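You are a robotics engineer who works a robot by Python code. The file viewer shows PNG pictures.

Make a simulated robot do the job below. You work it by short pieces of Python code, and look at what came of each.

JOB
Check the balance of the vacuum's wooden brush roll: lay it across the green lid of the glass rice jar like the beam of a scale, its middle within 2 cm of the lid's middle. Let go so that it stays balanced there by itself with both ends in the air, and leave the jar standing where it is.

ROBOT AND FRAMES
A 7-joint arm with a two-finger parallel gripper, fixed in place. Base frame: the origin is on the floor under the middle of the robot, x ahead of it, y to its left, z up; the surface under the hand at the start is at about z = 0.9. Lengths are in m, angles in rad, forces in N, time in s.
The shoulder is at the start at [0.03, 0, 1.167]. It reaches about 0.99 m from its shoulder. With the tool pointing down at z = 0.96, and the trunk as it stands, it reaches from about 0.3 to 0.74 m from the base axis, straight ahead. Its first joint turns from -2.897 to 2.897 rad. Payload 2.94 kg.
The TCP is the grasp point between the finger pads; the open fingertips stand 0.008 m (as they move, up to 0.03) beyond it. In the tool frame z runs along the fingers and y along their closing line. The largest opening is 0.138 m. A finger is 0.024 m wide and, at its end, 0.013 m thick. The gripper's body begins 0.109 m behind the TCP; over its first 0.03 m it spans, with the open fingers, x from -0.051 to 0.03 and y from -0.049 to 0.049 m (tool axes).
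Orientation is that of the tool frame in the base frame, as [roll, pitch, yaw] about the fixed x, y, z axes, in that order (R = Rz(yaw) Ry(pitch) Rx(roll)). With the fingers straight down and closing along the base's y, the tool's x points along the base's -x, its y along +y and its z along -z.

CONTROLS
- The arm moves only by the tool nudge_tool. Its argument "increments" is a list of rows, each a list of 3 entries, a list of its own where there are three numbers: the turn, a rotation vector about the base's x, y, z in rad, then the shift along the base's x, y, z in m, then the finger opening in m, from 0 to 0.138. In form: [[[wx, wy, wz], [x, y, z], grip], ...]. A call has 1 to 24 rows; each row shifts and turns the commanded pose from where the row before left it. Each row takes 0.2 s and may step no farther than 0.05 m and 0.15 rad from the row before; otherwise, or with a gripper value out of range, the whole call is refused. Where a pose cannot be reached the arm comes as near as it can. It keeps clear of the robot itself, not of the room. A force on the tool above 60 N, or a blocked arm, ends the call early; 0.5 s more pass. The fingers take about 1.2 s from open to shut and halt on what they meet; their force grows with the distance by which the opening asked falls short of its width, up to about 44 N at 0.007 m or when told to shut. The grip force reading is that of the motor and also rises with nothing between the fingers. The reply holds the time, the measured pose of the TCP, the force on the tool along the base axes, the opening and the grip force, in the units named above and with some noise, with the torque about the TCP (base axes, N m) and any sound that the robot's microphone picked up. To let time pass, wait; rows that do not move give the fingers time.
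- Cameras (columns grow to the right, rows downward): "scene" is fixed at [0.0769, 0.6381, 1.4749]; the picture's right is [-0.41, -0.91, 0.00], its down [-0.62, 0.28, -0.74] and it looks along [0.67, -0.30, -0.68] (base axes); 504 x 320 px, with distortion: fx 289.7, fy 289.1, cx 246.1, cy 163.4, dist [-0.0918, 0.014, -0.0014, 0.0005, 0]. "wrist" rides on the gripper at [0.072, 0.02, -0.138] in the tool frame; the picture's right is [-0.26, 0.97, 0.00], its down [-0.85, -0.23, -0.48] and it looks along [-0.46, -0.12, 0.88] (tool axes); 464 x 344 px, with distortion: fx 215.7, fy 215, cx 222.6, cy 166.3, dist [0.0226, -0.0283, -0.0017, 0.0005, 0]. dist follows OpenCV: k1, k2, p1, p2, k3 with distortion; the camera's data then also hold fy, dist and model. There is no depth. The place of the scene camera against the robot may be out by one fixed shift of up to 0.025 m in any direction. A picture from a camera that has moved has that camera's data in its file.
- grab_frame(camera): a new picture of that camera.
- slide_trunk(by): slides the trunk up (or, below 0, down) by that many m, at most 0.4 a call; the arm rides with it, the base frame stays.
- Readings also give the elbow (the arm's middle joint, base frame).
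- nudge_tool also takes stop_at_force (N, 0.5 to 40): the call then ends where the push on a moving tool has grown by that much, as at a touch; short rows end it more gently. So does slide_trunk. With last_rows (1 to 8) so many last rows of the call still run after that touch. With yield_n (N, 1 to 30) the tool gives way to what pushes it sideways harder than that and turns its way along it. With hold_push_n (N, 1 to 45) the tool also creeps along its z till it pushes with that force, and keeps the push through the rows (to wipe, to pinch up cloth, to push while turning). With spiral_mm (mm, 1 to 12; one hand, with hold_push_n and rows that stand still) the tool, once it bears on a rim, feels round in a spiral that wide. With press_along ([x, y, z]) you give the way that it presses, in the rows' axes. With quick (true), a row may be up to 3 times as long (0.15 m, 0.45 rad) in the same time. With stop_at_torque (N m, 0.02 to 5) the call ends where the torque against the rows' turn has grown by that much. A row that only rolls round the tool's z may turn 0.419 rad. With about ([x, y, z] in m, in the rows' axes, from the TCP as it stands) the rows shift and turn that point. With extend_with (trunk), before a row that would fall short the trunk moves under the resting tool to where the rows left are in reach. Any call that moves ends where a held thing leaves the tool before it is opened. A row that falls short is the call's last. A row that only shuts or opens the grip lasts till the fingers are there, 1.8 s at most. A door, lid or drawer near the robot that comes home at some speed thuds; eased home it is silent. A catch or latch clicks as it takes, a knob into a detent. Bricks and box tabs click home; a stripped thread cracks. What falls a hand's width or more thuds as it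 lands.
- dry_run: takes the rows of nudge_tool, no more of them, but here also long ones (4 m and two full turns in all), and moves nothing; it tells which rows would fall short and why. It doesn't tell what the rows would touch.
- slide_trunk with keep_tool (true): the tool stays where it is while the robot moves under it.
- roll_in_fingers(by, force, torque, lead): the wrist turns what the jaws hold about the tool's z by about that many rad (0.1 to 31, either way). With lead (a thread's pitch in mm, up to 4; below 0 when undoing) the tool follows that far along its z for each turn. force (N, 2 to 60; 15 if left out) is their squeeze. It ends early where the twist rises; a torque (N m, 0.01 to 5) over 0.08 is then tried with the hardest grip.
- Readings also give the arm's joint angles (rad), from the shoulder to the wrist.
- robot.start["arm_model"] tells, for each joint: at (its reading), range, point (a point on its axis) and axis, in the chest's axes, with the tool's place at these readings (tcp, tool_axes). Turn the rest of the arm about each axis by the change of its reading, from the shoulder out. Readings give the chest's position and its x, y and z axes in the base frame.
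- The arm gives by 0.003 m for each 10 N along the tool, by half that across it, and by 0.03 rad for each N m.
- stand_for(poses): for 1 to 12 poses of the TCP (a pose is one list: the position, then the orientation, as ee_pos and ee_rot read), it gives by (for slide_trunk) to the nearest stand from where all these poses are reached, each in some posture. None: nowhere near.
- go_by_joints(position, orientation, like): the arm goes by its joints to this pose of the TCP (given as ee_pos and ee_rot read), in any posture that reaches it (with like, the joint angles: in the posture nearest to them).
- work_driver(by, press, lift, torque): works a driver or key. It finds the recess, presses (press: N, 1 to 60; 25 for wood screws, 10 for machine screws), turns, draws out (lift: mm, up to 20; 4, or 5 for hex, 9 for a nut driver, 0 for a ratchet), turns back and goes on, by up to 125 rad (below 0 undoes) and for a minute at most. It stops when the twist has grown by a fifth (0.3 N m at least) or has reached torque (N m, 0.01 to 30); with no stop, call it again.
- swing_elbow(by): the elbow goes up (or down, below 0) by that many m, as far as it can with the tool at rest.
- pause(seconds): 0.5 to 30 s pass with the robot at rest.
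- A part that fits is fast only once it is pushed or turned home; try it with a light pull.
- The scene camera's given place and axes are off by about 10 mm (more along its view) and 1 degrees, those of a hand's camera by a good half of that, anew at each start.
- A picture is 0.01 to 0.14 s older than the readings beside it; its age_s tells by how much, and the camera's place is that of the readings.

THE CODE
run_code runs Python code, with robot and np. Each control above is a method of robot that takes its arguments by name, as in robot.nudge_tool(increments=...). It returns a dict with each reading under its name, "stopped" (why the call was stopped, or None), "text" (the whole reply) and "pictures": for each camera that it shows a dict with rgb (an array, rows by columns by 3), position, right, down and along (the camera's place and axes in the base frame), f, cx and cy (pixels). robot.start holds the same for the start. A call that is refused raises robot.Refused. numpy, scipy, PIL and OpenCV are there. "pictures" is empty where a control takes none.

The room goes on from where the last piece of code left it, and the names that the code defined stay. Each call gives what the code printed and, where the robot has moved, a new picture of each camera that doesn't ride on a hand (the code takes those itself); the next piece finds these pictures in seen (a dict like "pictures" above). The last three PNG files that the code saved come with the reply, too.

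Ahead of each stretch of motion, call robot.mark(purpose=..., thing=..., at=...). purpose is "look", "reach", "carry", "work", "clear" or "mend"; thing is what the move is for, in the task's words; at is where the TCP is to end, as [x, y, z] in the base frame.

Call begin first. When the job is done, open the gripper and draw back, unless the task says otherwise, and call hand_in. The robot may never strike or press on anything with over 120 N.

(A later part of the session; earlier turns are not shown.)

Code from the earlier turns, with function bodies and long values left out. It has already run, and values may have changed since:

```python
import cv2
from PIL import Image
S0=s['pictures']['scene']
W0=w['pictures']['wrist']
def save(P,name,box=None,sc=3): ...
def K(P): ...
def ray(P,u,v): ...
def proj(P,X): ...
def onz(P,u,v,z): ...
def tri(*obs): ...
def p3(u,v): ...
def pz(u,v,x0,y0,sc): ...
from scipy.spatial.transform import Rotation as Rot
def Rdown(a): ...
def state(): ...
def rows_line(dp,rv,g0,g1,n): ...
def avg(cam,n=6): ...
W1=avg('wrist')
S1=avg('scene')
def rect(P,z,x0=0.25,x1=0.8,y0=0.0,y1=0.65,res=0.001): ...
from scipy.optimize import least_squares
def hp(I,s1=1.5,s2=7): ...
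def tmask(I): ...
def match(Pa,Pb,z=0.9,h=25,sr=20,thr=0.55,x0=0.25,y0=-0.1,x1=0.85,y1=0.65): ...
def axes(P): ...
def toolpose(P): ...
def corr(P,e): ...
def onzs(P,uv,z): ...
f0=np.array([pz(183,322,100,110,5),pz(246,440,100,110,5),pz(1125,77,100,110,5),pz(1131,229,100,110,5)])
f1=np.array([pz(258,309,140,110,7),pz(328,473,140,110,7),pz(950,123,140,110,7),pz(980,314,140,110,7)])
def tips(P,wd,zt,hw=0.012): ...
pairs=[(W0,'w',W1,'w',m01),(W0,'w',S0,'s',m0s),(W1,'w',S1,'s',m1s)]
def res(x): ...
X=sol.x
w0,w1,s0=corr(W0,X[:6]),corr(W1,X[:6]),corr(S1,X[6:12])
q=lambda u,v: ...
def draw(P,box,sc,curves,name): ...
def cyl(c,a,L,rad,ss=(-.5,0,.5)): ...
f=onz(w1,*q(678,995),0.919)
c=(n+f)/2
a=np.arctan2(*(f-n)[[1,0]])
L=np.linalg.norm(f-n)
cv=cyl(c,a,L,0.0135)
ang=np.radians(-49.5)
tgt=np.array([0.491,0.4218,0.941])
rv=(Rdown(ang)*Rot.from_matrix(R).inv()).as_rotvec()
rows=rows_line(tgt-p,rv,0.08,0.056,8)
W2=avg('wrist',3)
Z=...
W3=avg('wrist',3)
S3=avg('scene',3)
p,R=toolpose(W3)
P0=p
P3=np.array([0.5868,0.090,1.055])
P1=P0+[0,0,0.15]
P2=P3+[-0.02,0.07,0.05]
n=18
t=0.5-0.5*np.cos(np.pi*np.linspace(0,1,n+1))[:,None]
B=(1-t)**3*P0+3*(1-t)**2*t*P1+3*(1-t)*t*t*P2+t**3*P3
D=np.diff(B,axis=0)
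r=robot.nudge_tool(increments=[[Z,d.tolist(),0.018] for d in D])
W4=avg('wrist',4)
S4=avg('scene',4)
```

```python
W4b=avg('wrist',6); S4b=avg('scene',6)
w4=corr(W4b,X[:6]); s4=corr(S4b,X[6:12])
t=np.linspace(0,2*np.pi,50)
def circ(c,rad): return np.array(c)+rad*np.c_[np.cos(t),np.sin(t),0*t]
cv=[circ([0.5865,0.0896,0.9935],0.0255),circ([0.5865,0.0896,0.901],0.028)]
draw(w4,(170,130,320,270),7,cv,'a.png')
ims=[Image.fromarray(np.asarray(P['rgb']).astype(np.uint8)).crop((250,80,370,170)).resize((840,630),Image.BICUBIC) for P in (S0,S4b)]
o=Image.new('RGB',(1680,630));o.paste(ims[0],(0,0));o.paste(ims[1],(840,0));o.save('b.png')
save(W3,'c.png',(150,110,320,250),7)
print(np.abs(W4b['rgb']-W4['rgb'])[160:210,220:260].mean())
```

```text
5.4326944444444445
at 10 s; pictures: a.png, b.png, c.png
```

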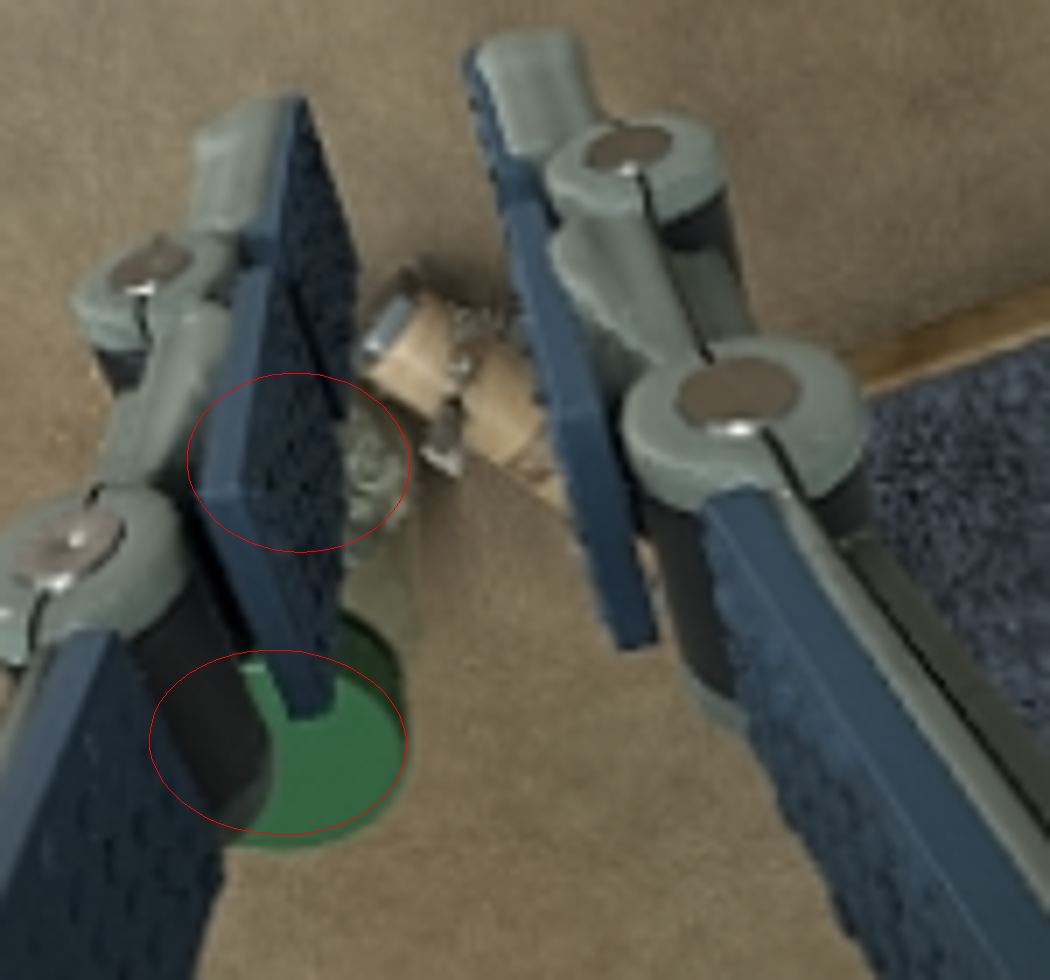

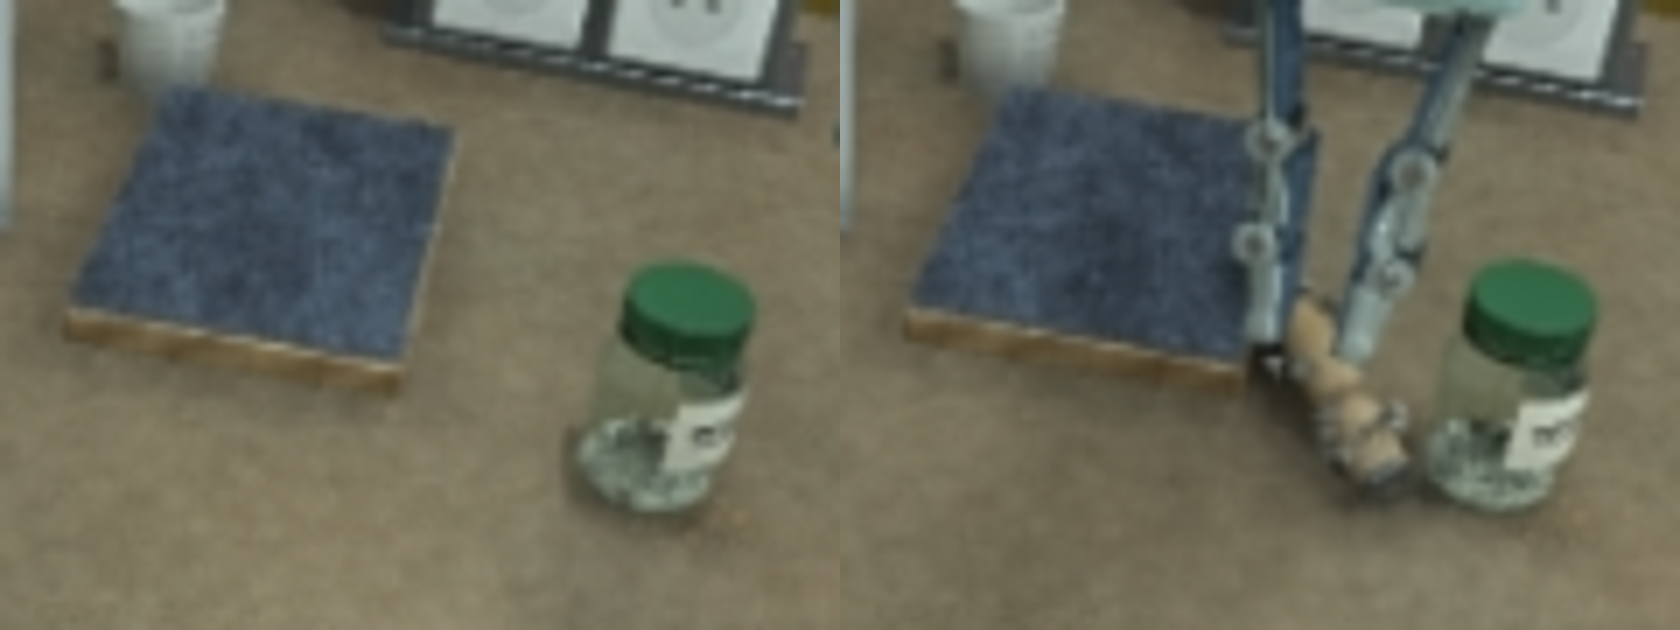

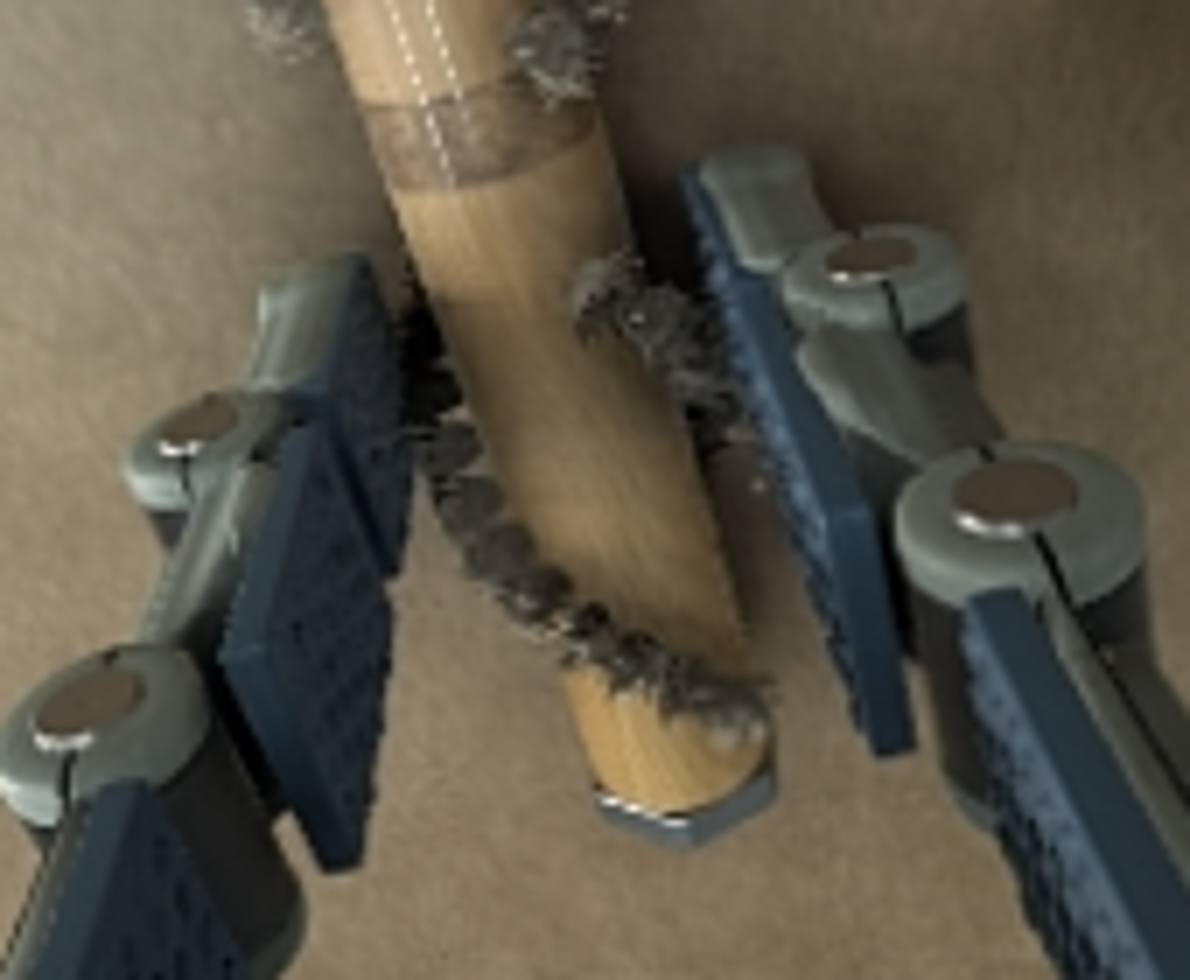

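```python
def match2(Pa,ka,Pb,kb,**k):
    e={'w':X[:6],'s':X[6:12]}
    return (Pa,ka,Pb,kb,match(corr(Pa,e[ka]),corr(Pb,e[kb]),z=X[12],sr=8,thr=0.65,**k))
pairs=pairs[:3]+[match2(W2,'w',W0,'w'),match2(W2,'w',W1,'w'),match2(W4b,'w',W0,'w'),match2(W4b,'w',W1,'w'),match2(W4b,'w',W3,'w'),match2(W4b,'w',S1,'s')]
print([len(p[4]) for p in pairs])
f3=np.array([pz(365,255,150,110,7),pz(682,178,150,110,7)])
f4=np.array([pz(303,94,170,130,7),pz(360,268,170,130,7),pz(461,50,170,130,7)])
f2=np.array([p3(573,447),p3(602,516),p3(780,394)])
def res(x):
    e={'w':x[:6],'s':x[6:12]};z=x[12];o=[]
    for Pa,ka,Pb,kb,m in pairs:
        if m:o.append(((onzs(corr(Pa,e[ka]),[q[0] for q in m],z)-onzs(corr(Pb,e[kb]),[q[1] for q in m],z))[:,:2]/0.0005).ravel())
    o.append((proj(corr(W0,e['w']),tips(W0,0.138+x[18],x[13]))-f0).ravel())
    o.append((proj(corr(W1,e['w']),tips(W1,0.0803+x[18],x[14]))-f1).ravel())
    o.append((proj(corr(W2,e['w']),tips(W2,0.056+x[18],x[15]))[:3]-f2).ravel())
    o.append((proj(corr(W3,e['w']),tips(W3,0.0381+x[18],x[16]))[[0,2]]-f3).ravel())
    o.append((proj(corr(W4b,e['w']),tips(W4b,0.0185+x[18],x[17]))[:3]-f4).ravel())
    o+=[x[:3]/0.004,x[3:6]/0.007,x[6:9]/0.012,x[9:12]/0.012,[(x[13]-0.008)/0.001]]
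    return np.concatenate(o)
sol=least_squares(res,np.r_[X[:15],0.028,0.029,0.03,0],loss='soft_l1',x_scale=0.01);X=sol.x;print(X,np.sqrt(np.mean(sol.fun**2)));print(np.sqrt(np.diag(np.linalg.inv(sol.jac.T@sol.jac))));print(sol.fun[-45:])
cw=lambda P:corr(P,X[:6]); cs=lambda P:corr(P,X[6:12])
print('pin',tri((cs(S1),*pz(232,810,230,165,14)),(cw(W1),*pz(450,128,150,40,7)),(cw(W2),*p3(586,156))))
print('lid0',tri((cs(S1),*pz(899,160,220,100,7)),(cw(W0),*pz(396,567,170,165,12))))
print('tips3',tips(W3,0.038,X[16]))
print('near end now',onz(cw(W4b),*pz(388,318,170,130,7),0.92),onz(cs(S4b),*pz(1388-840,483,250,80,7),0.92))
print('far end now',onz(cs(S4b),*pz(1305-840,315,250,80,7),0.92),onz(cw(W4b),*pz(520,425,170,130,7),0.92))
print('tile',[onz(cs(S0),*pz(u,v,250,80,7),0.92) for u,v in((404,365),(456,135),(68,310))])
print('tile bottom',[onz(cs(S0),*pz(u,v,250,80,7),0.90) for u,v in((400,393),(68,338))])
save(S4b,'a.png',(295,105,365,165),14)
```

```text
[70, 173, 49, 53, 34, 100, 27, 27, 48]
[-0.0046 -0.0033  0.0094 -0.0066 -0.0021  0.0153 -0.0071  0.0081  0.0178
  0.0029  0.0099  0.0078  0.8972  0.0084  0.0259  0.0271  0.0255  0.0272
 -0.0018] 0.6937097694787
[0.0002 0.0007 0.0013 0.0002 0.0003 0.0002 0.0003 0.0011 0.001  0.0003
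 0.0004 0.0003 0.0014 0.0011 0.0018 0.0021 0.0023 0.0019 0.0006]
[-0.6054 -0.8431  0.9893  0.7797  1.1993 -2.0188  1.8178 -0.5325  0.3142
 -0.6046  1.0346  0.7684  0.3951 -0.7343  0.9811  0.029   0.8117 -0.0843
  0.9756  2.0573 -0.3985 -0.7379  0.4002  0.5199  0.8866 -0.8257  1.4276
 -0.5584  1.8114  0.4494 -0.2874  0.0912 -1.1538 -0.8219  2.3618 -0.9492
 -0.3024  2.1864 -0.5876  0.6719  1.4823  0.2448  0.8268  0.6536  0.3723]
pin (array([0.442 , 0.4774, 0.9174]), [0.0002, 0.0005, 0.0003])
lid0 (array([0.587 , 0.0895, 0.9899]), [0.0001, 0.0001])
tips3 [[0.4692 0.419  0.9169]
 [0.4848 0.4007 0.917 ]
 [0.4981 0.4437 0.9167]
 [0.5137 0.4254 0.9169]]
near end now [0.5831 0.1504 0.92  ] [0.5783 0.1513 0.92  ]
far end now [0.6949 0.1121 0.92  ] [0.6228 0.1368 0.92  ]
tile [array([0.6736, 0.1601, 0.92  ]), array([0.8343, 0.02  , 0.92  ]), array([0.7742, 0.2781, 0.92  ])]
tile bottom [array([0.678, 0.156, 0.9  ]), array([0.7792, 0.2749, 0.9   ])]
at 10 s; pictures: a.png
```

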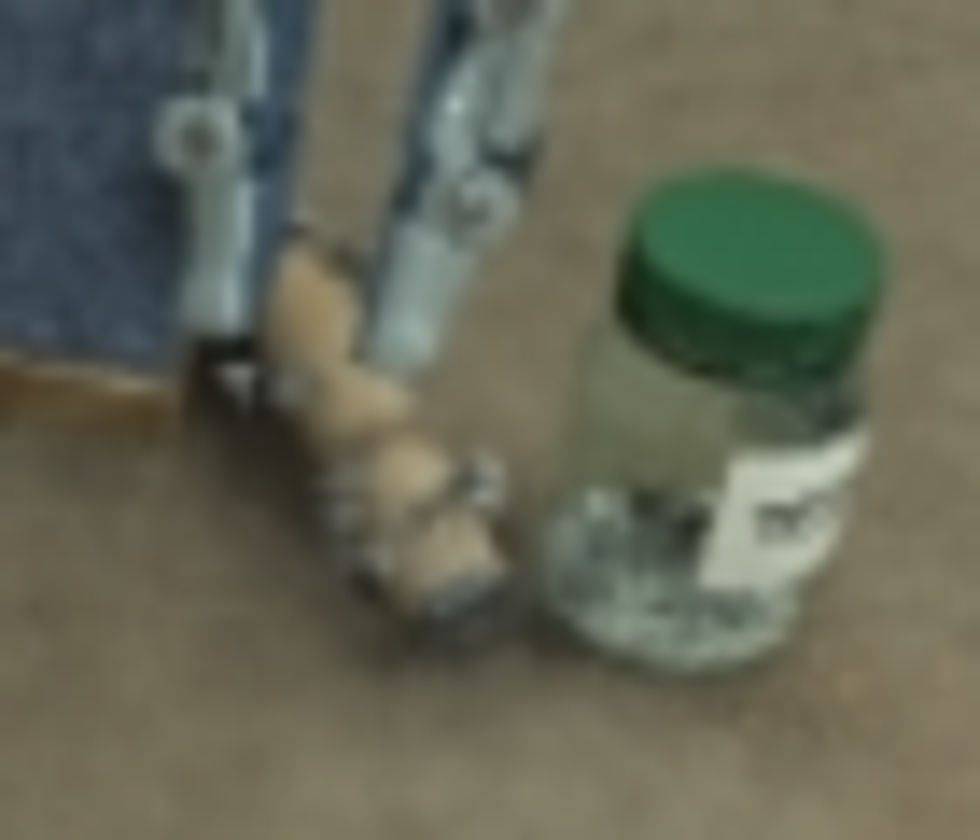

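```python
p,R=toolpose(W4b)
ang=np.radians(-20); tgt=np.array([0.649,0.127,1.03])
rv=(Rdown(ang)*Rot.from_matrix(R).inv()).as_rotvec()
robot.mark(purpose='mend',thing='wooden brush roll',at=[0.649,0.127,0.931])
rows=rows_line(tgt-p,rv,0.018,0.048,10)
print(robot.dry_run(increments=rows+[[Z,[0,0,-0.105],0.048]])['text'])
r=robot.nudge_tool(increments=rows); print(r['text'])
W5=avg('wrist',6); S5=avg('scene',6); print(toolpose(W5)[0])
save(W5,'a.png');save(S5,'c.png',(280,50,380,170),8);save(W5,'b.png',(130,30,320,210),6)
```

```text
every row is in reach
clock: 12.4
ee_pos: [0.6473, 0.1274, 1.0291]
ee_rot: [3.141, -0.003, 2.789]
contact_force: [-0.3, -0.4, -0.2]
moment: [0.01, -0.02, -0.02]
width: 0.0478
grip_force: 0.1
joint angles: [-0.246, 0.838, -0.084, 1.066, 0.068, 1.243, 0.52]
elbow: [0.3098, 0.0674, 1.3824]
joints allow a turn about the tool's z of: [2.793, -3.84]
trunk travel left (down, up): [-0.387, 0.066]
chest position: [-0.0003, -0.0, 1.1668]
chest axes: [[1.0, 0.0, 0.0], [0.0, 1.0, 0.0], [0.0, 0.0, 1.0]]
[0.6488 0.1271 1.0301]
at 12 s; pictures: scene, a.png, c.png, b.png
```

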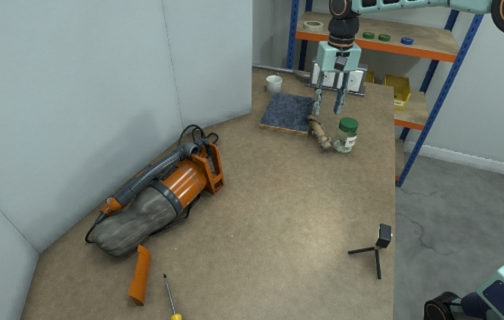

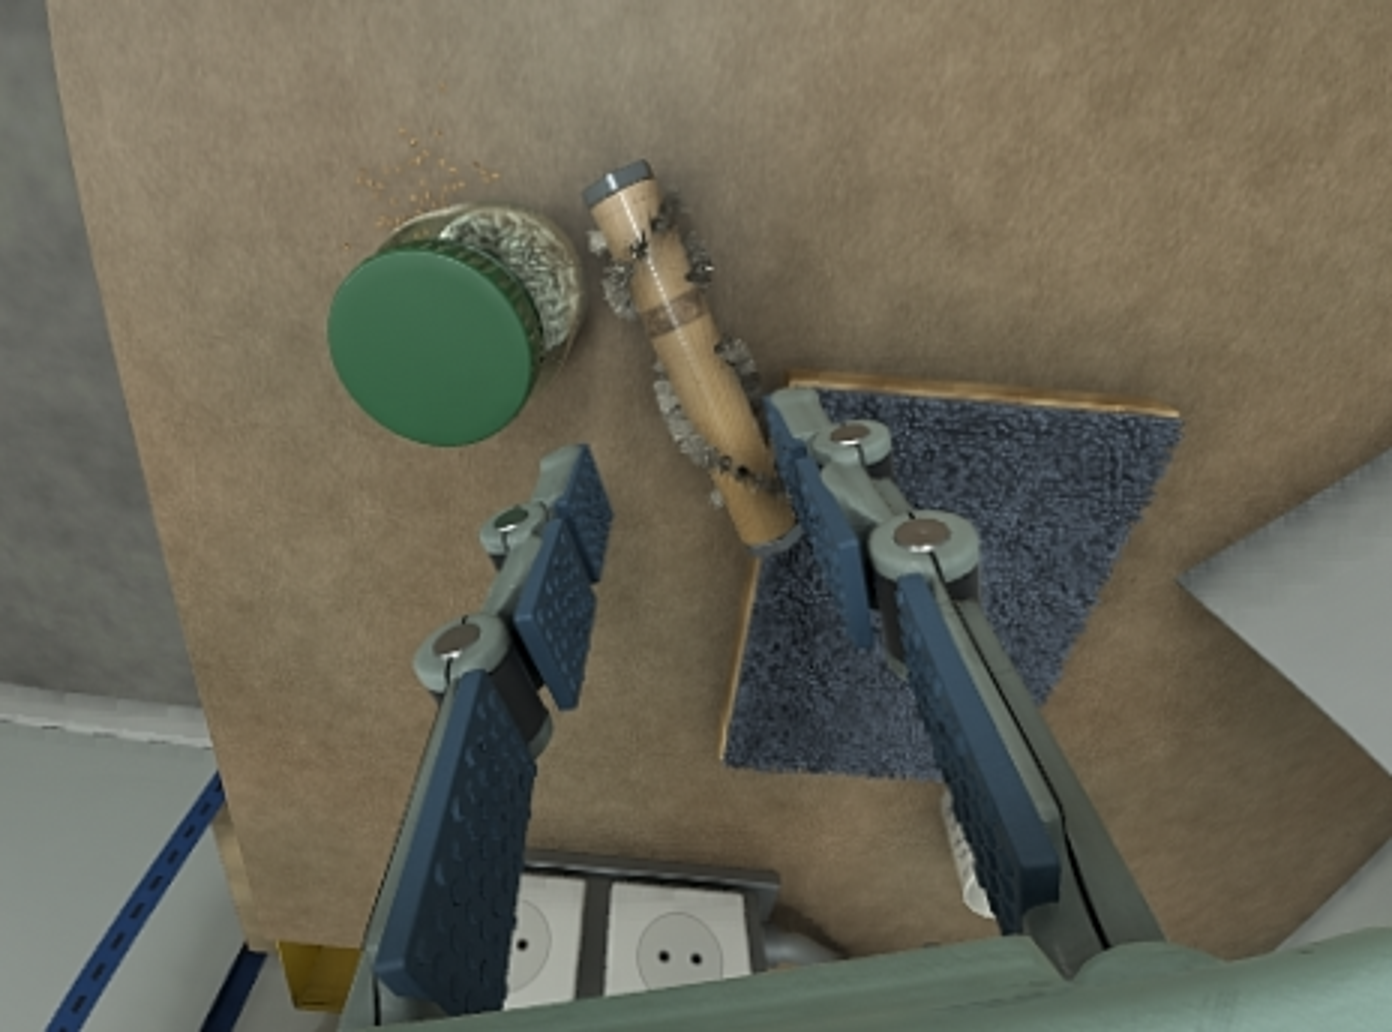

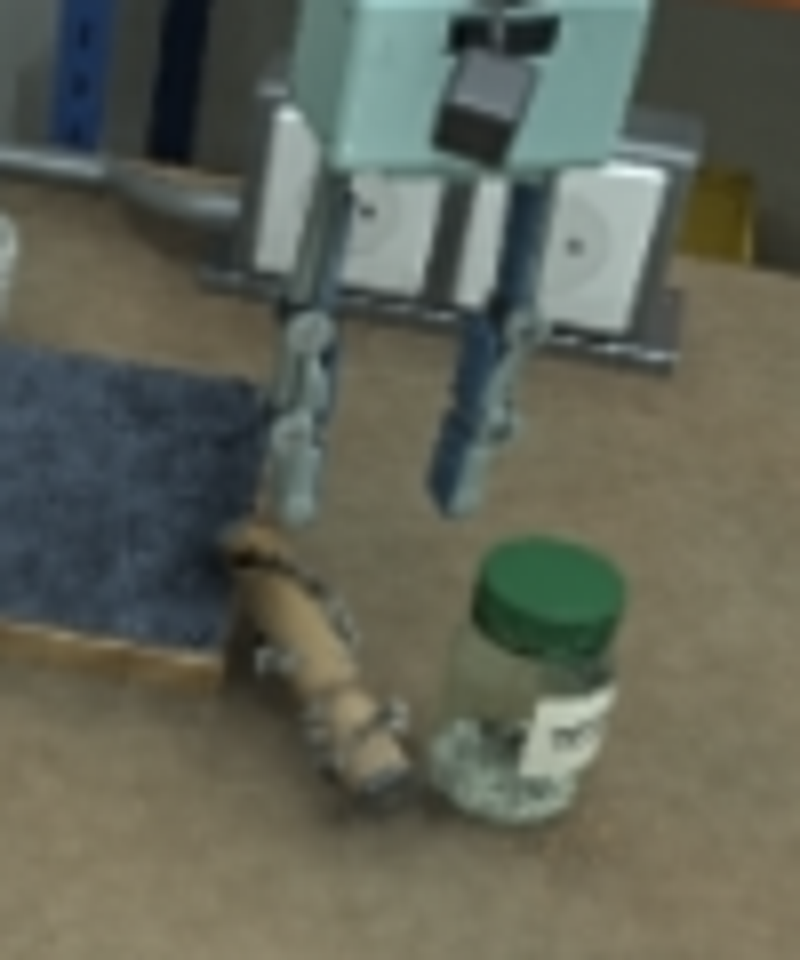

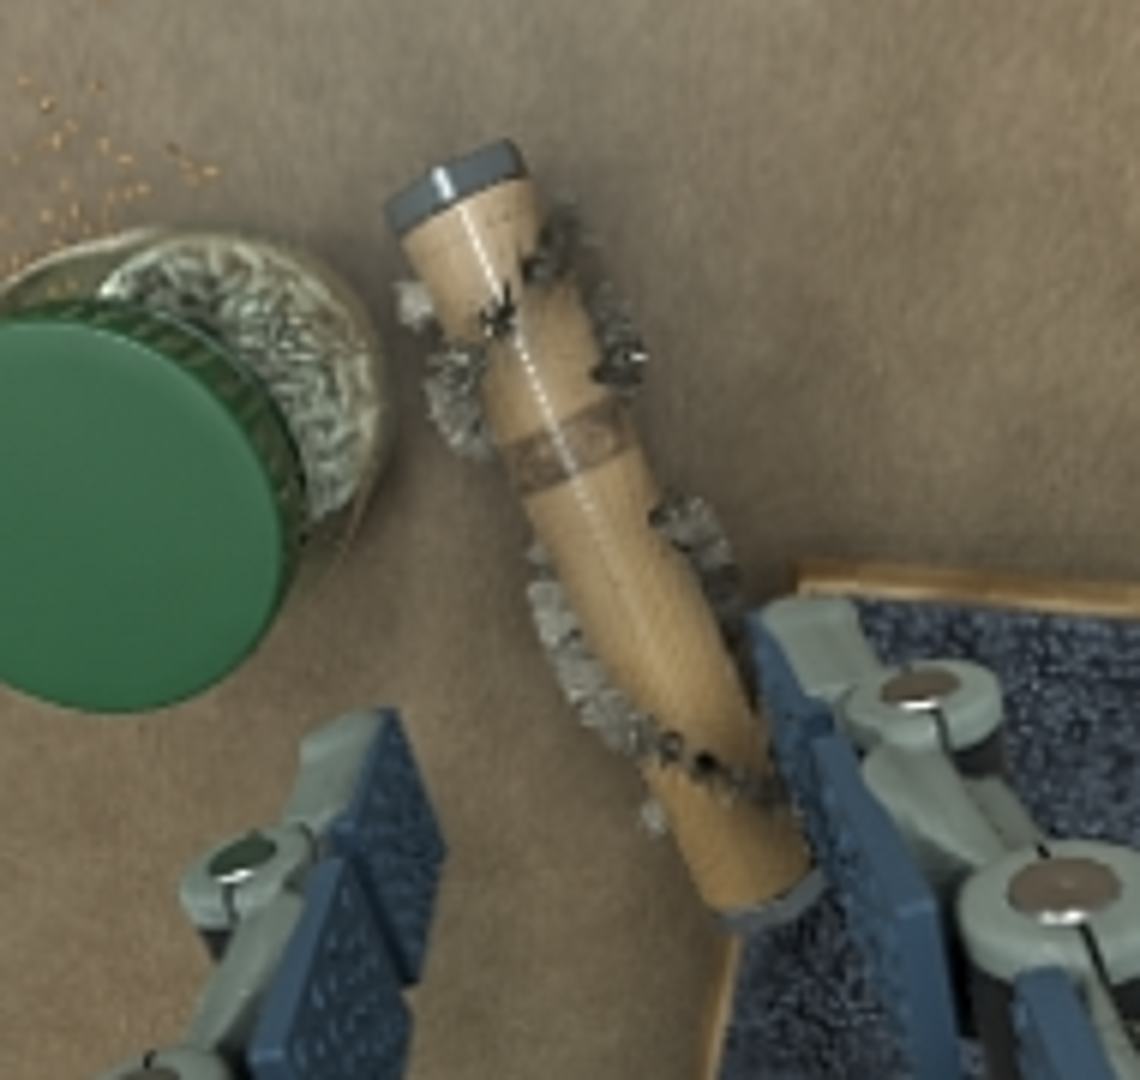

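```python
pairs=pairs[:9]+[match2(W5,'w',W0,'w'),match2(W5,'w',W4b,'w'),match2(W5,'w',W1,'w'),match2(W5,'w',S5,'s')]
print([len(p[4]) for p in pairs])
sol=least_squares(res,X,loss='soft_l1',x_scale=0.01);X=sol.x;print(X,np.sqrt(np.mean(sol.fun**2)))
w5,s5=cw(W5),cs(S5)
q=lambda u,v:pz(u,v,130,30,6); qs=lambda u,v:pz(u,v,280,50,8)
print('tile corner',tri((w5,*q(798,583)),(s5,*qs(224,660)),(cw(W1),*p3(779,887))))
print('tile corner2',tri((w5,*p3(1181,415)),(cw(W4b),*p3(1146,467))))
# lid edge fit
def lidpts(P,c0,rad=0.024):
    I=np.asarray(P['rgb'],np.float32);g=I[...,1]-I[...,0];out=[]
    for a in np.linspace(0,2*np.pi,72,endpoint=False):
        rr=np.linspace(0.6*rad,1.35*rad,100);uv=proj(P,np.array(c0)+rr[:,None]*np.array([np.cos(a),np.sin(a),0])).astype(np.float32)
        v=cv2.remap(g,uv[None,:,0],uv[None,:,1],cv2.INTER_LINEAR)[0];v0=v[:8].mean()
        if v0<30: continue
        lo=max(-15,v[np.argmax(v<0.7*v0):][:18].min());k=np.argmax(v<(v0+lo)/2)
        if k>0: out.append(uv[k])
    return np.array(out)
c0=tri((w5,*p3(431,348)),(s5,*qs(551,581)))[0];print(c0)
obs=[(P,lidpts(P,c0)) for P in (w5,s5)]
def lr(x): return np.concatenate([(np.linalg.norm((onzs(P,uv,x[2])-x[:3])[:,:2],axis=1)-x[3+i])/0.0005 for i,(P,uv) in enumerate(obs)])
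sl=least_squares(lr,np.r_[c0,0.024,0.024],loss='soft_l1');print('lid',sl.x,np.std(sl.fun));LID=sl.x[:3];LR=sl.x[3]
# roll axis from silhouette points
sil=[(w5,q(404,245)),(w5,q(532,190)),(w5,q(500,445)),(w5,q(632,420)),(w5,q(526,508)),(w5,q(652,475)),(w5,q(684,865)),(w5,q(699,895)),(w5,q(722,640)),(w5,q(803,850))]
ends=[(w5,q(450,172),-1),(s5,qs(385,792),-1),(cw(W4b),pz(388,315,170,130,7),-1),(w5,q(762,878),1),(s5,qs(249,541),1)]
def uvec(a,b): return np.array([np.cos(a)*np.cos(b),np.sin(a)*np.cos(b),np.sin(b)])
def rr_(x):
    c=x[:3];u=uvec(x[3],x[4]);o=[]
    for P,pt in sil:
        oo,d=ray(P,*pt);nn=np.cross(d,u);o.append((abs((c-oo)@nn)/np.linalg.norm(nn)-0.012)/0.0004)
    for P,pt,s_ in ends: o+=list((proj(P,c+u*s_*0.146/2)[0]-pt)/0.8)
    return np.array(o)
sr=least_squares(rr_,[0.65,0.13,0.93,-0.25,0.15]);print(sr.x,np.degrees(sr.x[3:]),sr.fun)
RC=sr.x[:3];U=uvec(*sr.x[3:]);print(RC-U*.073,RC+U*.073)
def cyl3(c,u,L,rad,ss=(-.5,0,.5)):
    v=np.cross([0,0,1],u);v/=np.linalg.norm(v);n=np.cross(u,v);t=np.linspace(0,2*np.pi,40)[:,None]
    return [c+u*L*s+rad*(np.cos(t)*v+np.sin(t)*n) for s in ss]+[np.array([c-u*L/2,c+u*L/2])]
cv=cyl3(RC,U,0.146,0.013)+[circ(LID,LR)]
draw(w5,(100,30,320,210),6,cv,'a.png');draw(s5,(295,105,365,165),14,cv,'b.png');draw(cw(W4b),(170,130,320,270),7,cv,'c.png')
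```

```text
[70, 173, 49, 53, 34, 100, 27, 27, 48, 13, 8, 5, 17]
[-0.0051 -0.0035  0.0082 -0.0076 -0.0007  0.0147 -0.0061  0.0081  0.0159
  0.0036  0.0082  0.0076  0.8981  0.0083  0.0262  0.0278  0.0261  0.0277
 -0.0012] 0.9808448479475314
tile corner (array([0.6785, 0.1566, 0.9159]), [0.0006, 0.0012, 0.0006])
tile corner2 (array([0.7831, 0.2758, 0.9165]), [0.0007, 0.0007])
[0.5868 0.0887 0.9913]
lid [0.5879 0.0869 0.99   0.0266 0.0236] 1.1061082362263404
[ 0.6542  0.1318  0.9212 -0.2091  0.101 ] [-11.9828   5.7874] [ 0.8275 -1.6867 -1.6536  0.8187 -0.6986 -0.1866  0.6131 -0.0659  0.9511
 -1.3947  0.3594  0.1842  0.0491  0.6189 -1.1276  0.0665 -1.0466  1.2218
 -0.8353  1.2617]
[0.5831 0.1469 0.9138] [0.7252 0.1168 0.9285]
at 12 s; pictures: a.png, b.png, c.png
```

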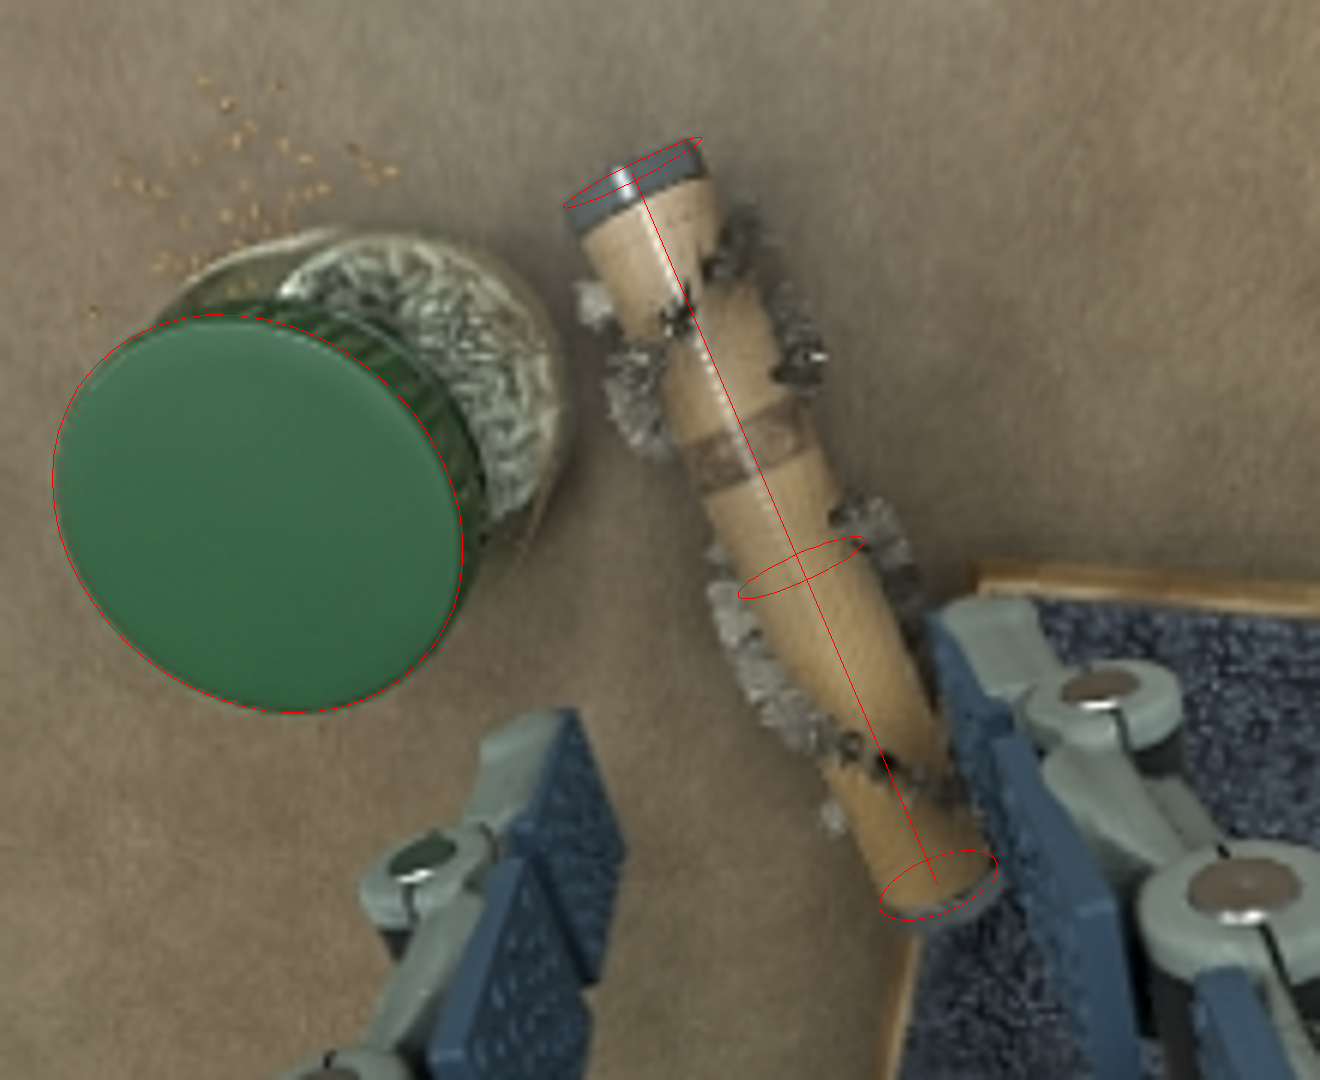

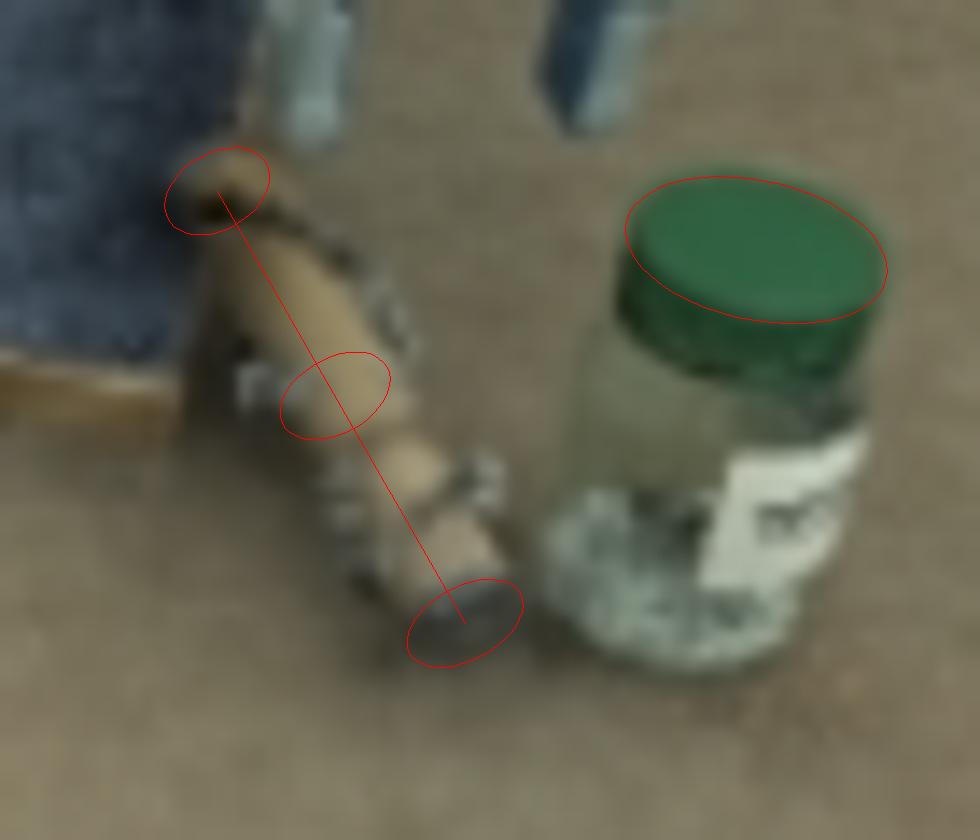

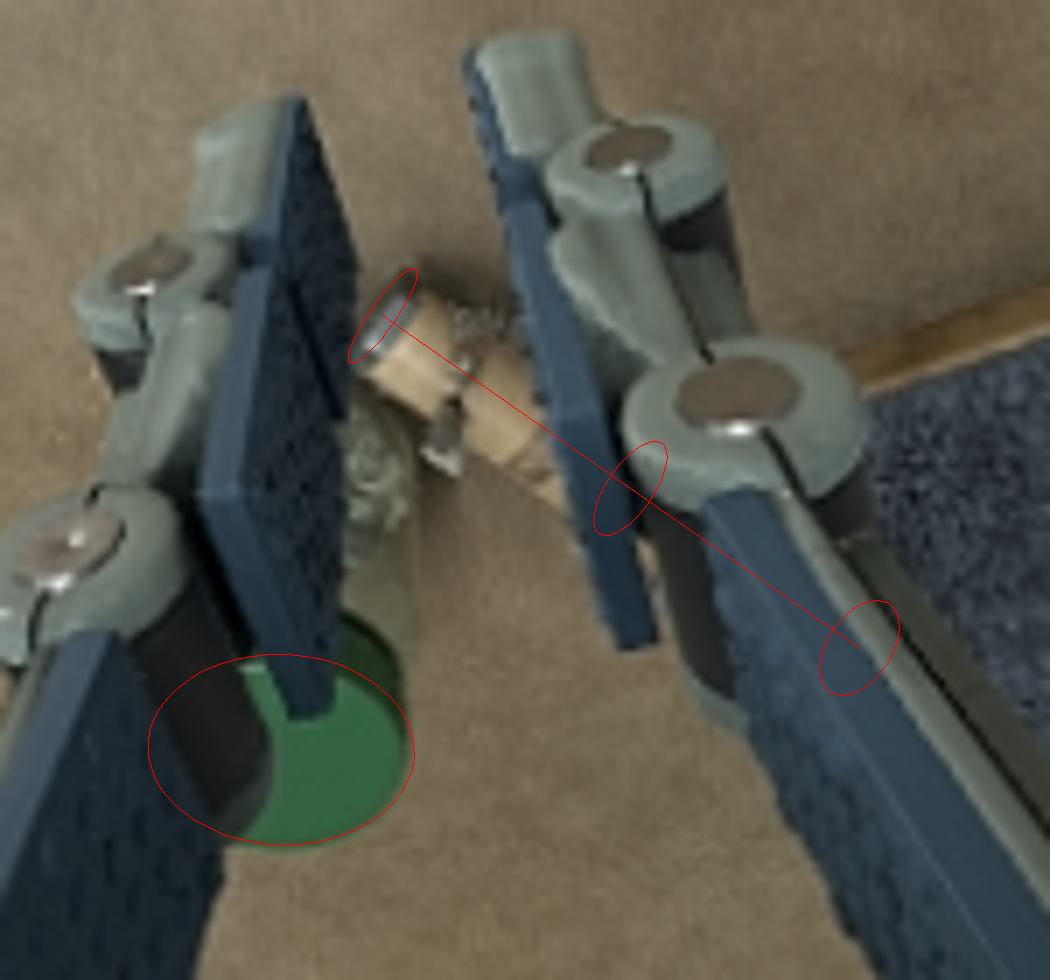

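```python
w2=cw(W2)
save(W2,'a.png',(165,35,285,240),6)
S5=avg('scene',30); s5=cs(S5); W5=avg('wrist',12); w5=cw(W5)
I=np.asarray(S5['rgb'])[105:160,298:348]; I=np.clip((I-15)*1.6,0,255).astype(np.uint8)
I=cv2.resize(I,None,fx=18,fy=18,interpolation=cv2.INTER_LANCZOS4); Image.fromarray(I).save('b.png')
save(W5,'c.png',(180,45,280,195),8)
```

```text
at 12 s; pictures: a.png, b.png, c.png
```

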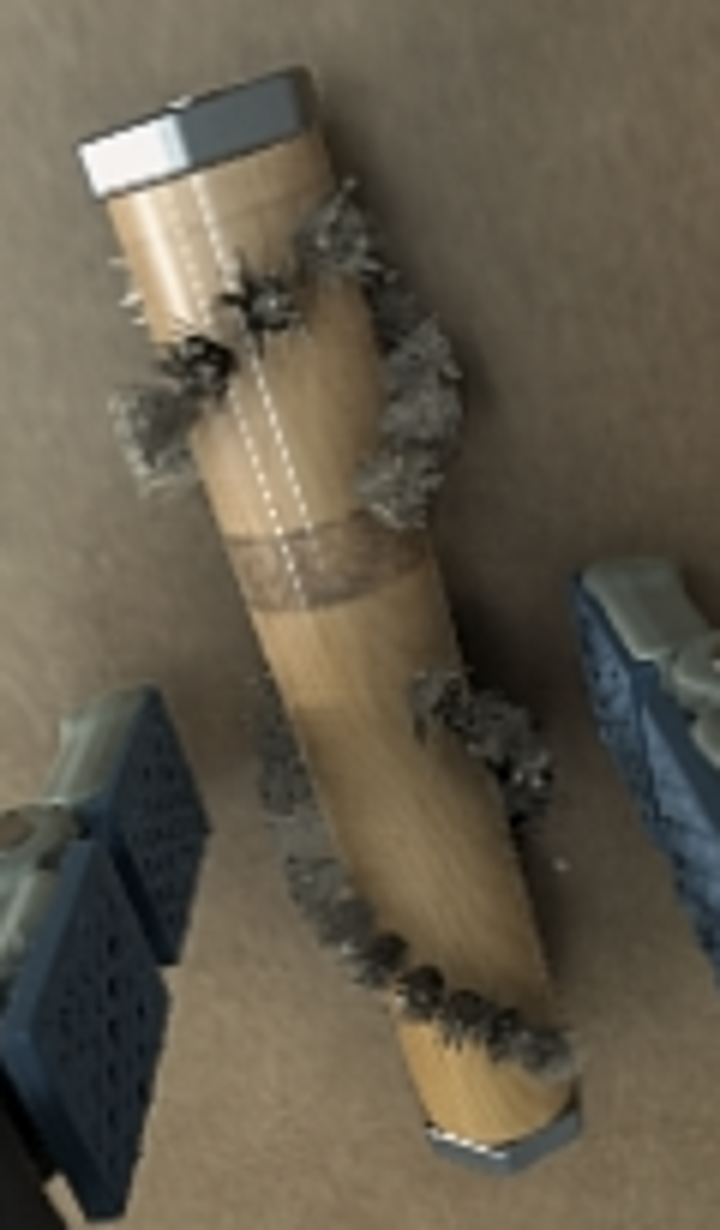

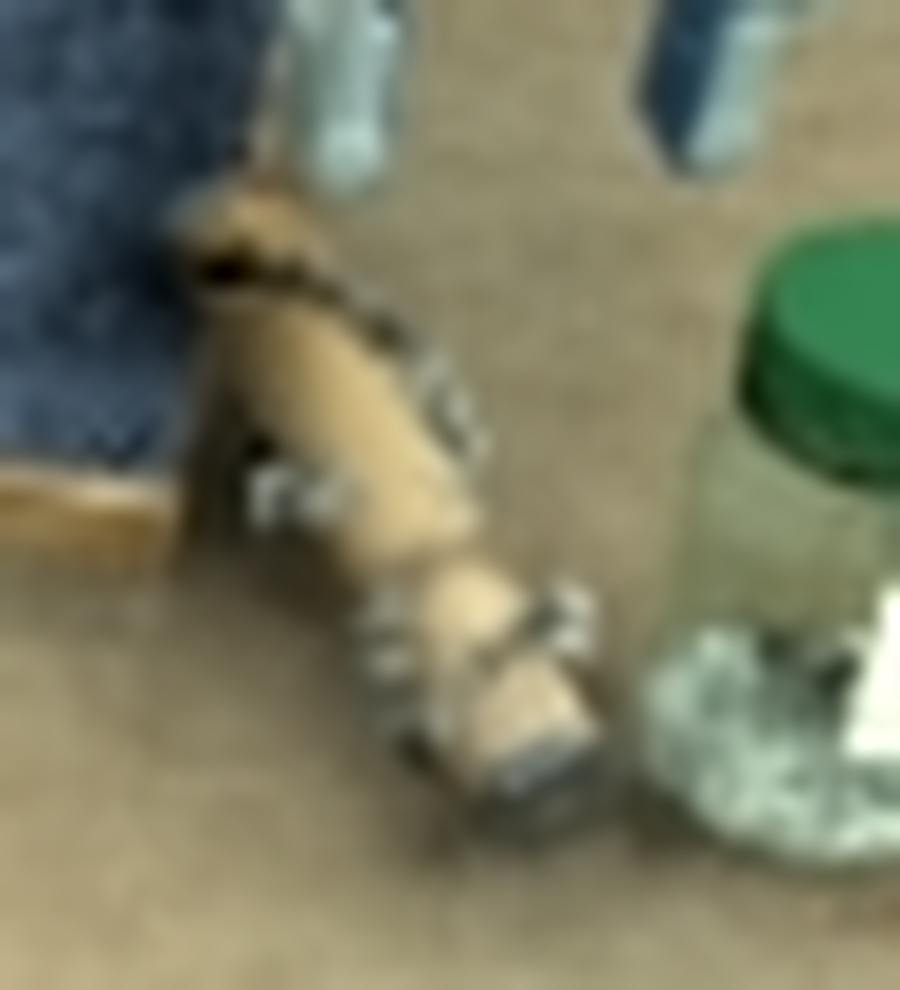

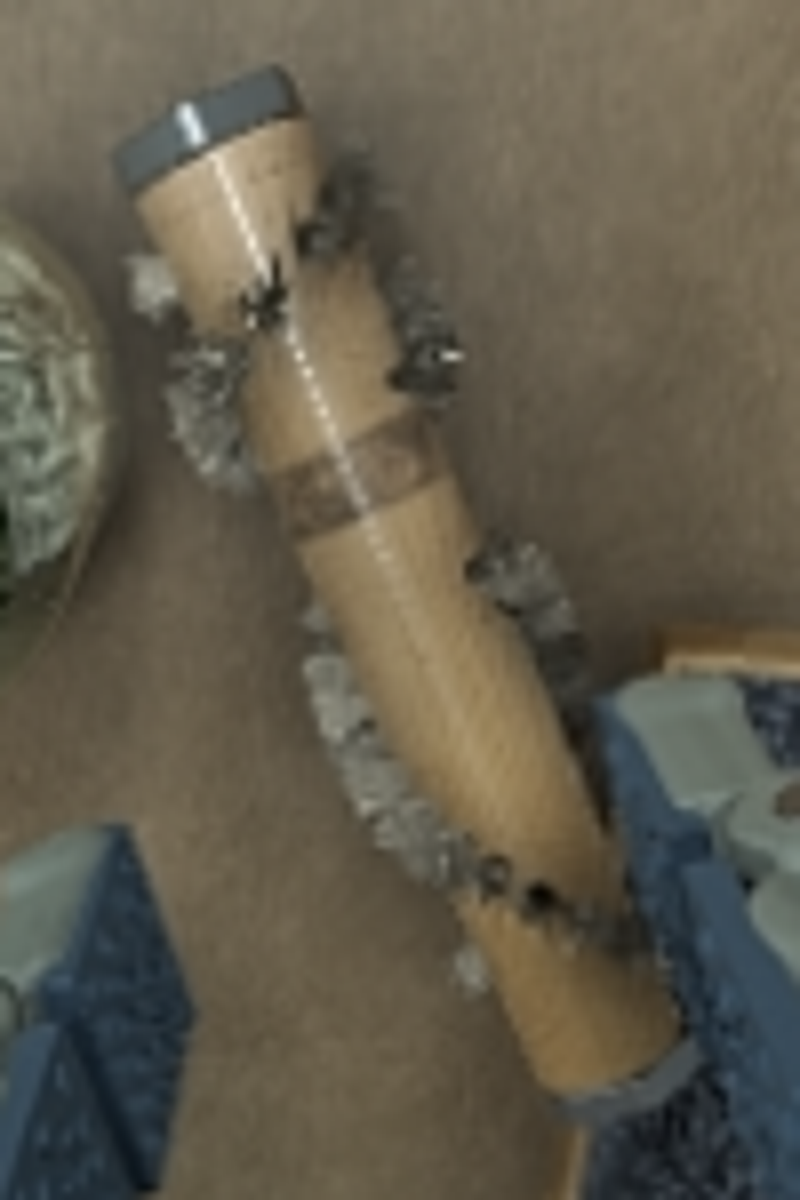

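```python
def frame(u):
    v=np.cross([0,0,1],u);v/=np.linalg.norm(v);return v,np.cross(u,v)
def hit(P,pt,c,u,rad):
    o,d=ray(P,*pt);v,n=frame(u);M=np.array([u,v,n]);o=M@(o-c);d=M@d
    A=d[1:]@d[1:];B=o[1:]@d[1:];C=o[1:]@o[1:]-rad**2
    tt=(-B-np.sqrt(max(B*B-A*C,0)))/A;x=o+tt*d
    return x[0],np.degrees(np.arctan2(x[1],x[2])),np.hypot(x[1],x[2])
def sdist(P,pt,c,u):
    oo,d=ray(P,*pt);nn=np.cross(d,u);return abs((c-oo)@nn)/np.linalg.norm(nn)
q2=lambda u,v:pz(u,v,165,35,6); q1=lambda u,v:pz(u,v,150,40,7); q5=lambda u,v:pz(u,v,180,45,8); q5s=lambda u,v:pz(u,v,298,105,18)
w1=cw(W1)
pin=tri((cs(S1),*pz(232,810,230,165,14)),(w1,*q1(450,128)),(w2,*q2(180,104)));print(pin)
sil0=[(w2,q2(*p)) for p in[(110,215),(326,160),(208,500),(250,612),(437,560),(458,640),(400,1040),(420,1105),(545,975),(520,870)]]+[(w1,q1(*p)) for p in[(388,205),(552,160),(485,545),(637,510),(607,985),(738,955)]]
zc=pin[0][2]
f=lambda x:[sdist(P,pt,np.array([0.491+x[0]*0.76,0.4215+x[0]*0.65,zc]),uvec(x[1],0))-x[2] for P,pt in sil0]
s_=least_squares(f,[0,-0.86,0.012]);print(s_.x,s_.fun);c0_=np.array([0.491+s_.x[0]*0.76,0.4215+s_.x[0]*0.65,zc]);u0=uvec(s_.x[1],0);RW=s_.x[2]
F=dict(nearcap=hit(w2,q2(176,116),c0_,u0,0.014),band1=hit(w2,q2(305,535),c0_,u0,RW),band2=hit(w2,q2(325,605),c0_,u0,RW),farwood=hit(w2,q2(505,1142),c0_,u0,RW),farcap=hit(w2,q2(506,1174),c0_,u0,0.014))
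print(F)
for p_ in[(150,430),(200,365),(265,305),(340,235),(400,495),(445,695),(490,730),(522,770),(315,895),(345,925),(382,957),(422,992),(466,1015),(508,1032),(548,1050)]: print(p_,np.round(hit(w2,q2(*p_),c0_,u0,0.016),4))
print('tuft radius',[sdist(w2,q2(*p_),c0_,u0) for p_ in[(112,410),(460,385),(552,770),(262,790),(285,890)]])
sil5=[(w5,q5(*p)) for p in[(137,210),(315,135),(262,460),(300,555),(456,490),(478,535),(492,995),(532,1080),(676,1020),(560,710)]]+[(s5,q5s(*p)) for p in[(478,510),(345,570),(595,720),(215,350),(335,255)]]
def rr_(x):
    c=x[:3];u=uvec(x[3],x[4]);o=[(sdist(P,pt,c,u)-RW)/(0.0003 if P is w5 else 0.0012) for P,pt in sil5]
    for k,p_,rad in(('nearcap',(185,103),.014),('band1',(345,452),RW),('band2',(372,515),RW),('farwood',(622,1082),RW),('farcap',(630,1117),.013)):
        o.append((hit(w5,q5(*p_),c,u,rad)[0]-F[k][0])/0.0004)
    o+=list((proj(s5,c+u*(F['nearcap'][0]-0.001))[0]-q5s(556,800))/0.5)
    o.append((hit(s5,q5s(420,560),c,u,RW)[0]-(F['band1'][0]+F['band2'][0])/2)/0.002)
    return np.array(o)
sr=least_squares(rr_,sr.x,x_scale=0.01);print(sr.x,np.degrees(sr.x[3:]),sr.fun,np.sqrt(np.diag(np.linalg.inv(sr.jac.T@sr.jac))))
U=uvec(*sr.x[3:]);smid=(F['nearcap'][0]+F['farcap'][0])/2;RC=sr.x[:3]+U*smid;print(smid,RC,RC-U*.073,RC+U*.073)
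for p_ in[(205,375),(265,300),(325,232),(430,368),(500,568),(545,600),(405,850),(448,865),(492,875),(540,897),(582,920),(620,945)]: print(p_,np.round(hit(w5,q5(*p_),RC,U,0.016),4))
```

```text
(array([0.4413, 0.4777, 0.9184]), [0.0003, 0.0005, 0.0003])
[ 0.0001 -0.8597  0.0119] [-0.0001 -0.0001  0.     -0.0003  0.0004  0.0004 -0.0004  0.     -0.
  0.0004  0.0002 -0.0007  0.0001 -0.      0.0006 -0.0004]
{'nearcap': (np.float64(-0.07439137939267347), np.float64(-1.2530794017739137), np.float64(0.013999999999999891)), 'band1': (np.float64(-0.03126256213461927), np.float64(-4.125926406894236), np.float64(0.011943112022780469)), 'band2': (np.float64(-0.022644038578251216), np.float64(-5.281408714715304), np.float64(0.011943112022780644)), 'farwood': (np.float64(0.06524908693701888), np.float64(0.9743806641214935), np.float64(0.011943112022780707)), 'farcap': (np.float64(0.06951701509078605), np.float64(-3.4780837120161885), np.float64(0.01400000000000004))}
(150, 430) [ -0.0461 -65.1823   0.016 ]
(200, 365) [ -0.0524 -20.2728   0.016 ]
(265, 305) [-0.0562  9.8431  0.016 ]
(340, 235) [-0.0598 46.444   0.016 ]
(400, 495) [-0.0327 41.269   0.016 ]
(445, 695) [-0.0081 36.2317  0.016 ]
(490, 730) [ 0.0001 57.2895  0.016 ]
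(522, 770) [ 0.0116 89.9536  0.0161]
(315, 895) [  0.021  -78.04     0.0161]
(345, 925) [  0.0219 -46.8362   0.016 ]
(382, 957) [  0.0262 -29.2915   0.016 ]
(422, 992) [  0.0322 -14.44     0.016 ]
(466, 1015) [0.0372 2.7487 0.016 ]
(508, 1032) [ 0.0425 19.9384  0.016 ]
(548, 1050) [ 0.0493 38.3168  0.016 ]
tuft radius [np.float64(0.01884214308153099), np.float64(0.02001729880003885), np.float64(0.01992074476115554), np.float64(0.017893398391418718), np.float64(0.01970490316388653)]
[ 0.6561  0.1319  0.9271 -0.2047  0.1535] [-11.7262   8.7957] [ 1.977  -0.3067 -3.2965 -1.4877 -2.2653 -0.8392  0.7879 -0.0166 -1.9003
  3.3788  0.3769  0.0288  0.6104  1.9488  0.0612 -1.2879  0.7271  0.4798
 -0.7554  1.39   -1.1934 -0.7506 -1.4018] [0.0003 0.0001 0.0006 0.0023 0.011 ]
-0.002437182150943712 [0.6537 0.1323 0.9268] [0.5831 0.147  0.9156] [0.7243 0.1177 0.9379]
(205, 375) [ -0.0442 -48.2775   0.016 ]
(265, 300) [-0.0488 -2.6984  0.016 ]
(325, 232) [-0.0529 33.9762  0.016 ]
(430, 368) [-0.0333 63.4589  0.016 ]
(500, 568) [-0.0068 54.2272  0.016 ]
(545, 600) [ 0.0009 90.5113  0.0167]
(405, 850) [  0.0241 -62.0659   0.016 ]
(448, 865) [  0.0269 -33.0596   0.016 ]
(492, 875) [  0.03   -12.7089   0.016 ]
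(540, 897) [0.0353 4.683  0.016 ]
(582, 920) [ 0.041  19.2387  0.016 ]
(620, 945) [ 0.047  32.7121  0.016 ]
at 12 s; pictures: none, as the robot has not moved
```

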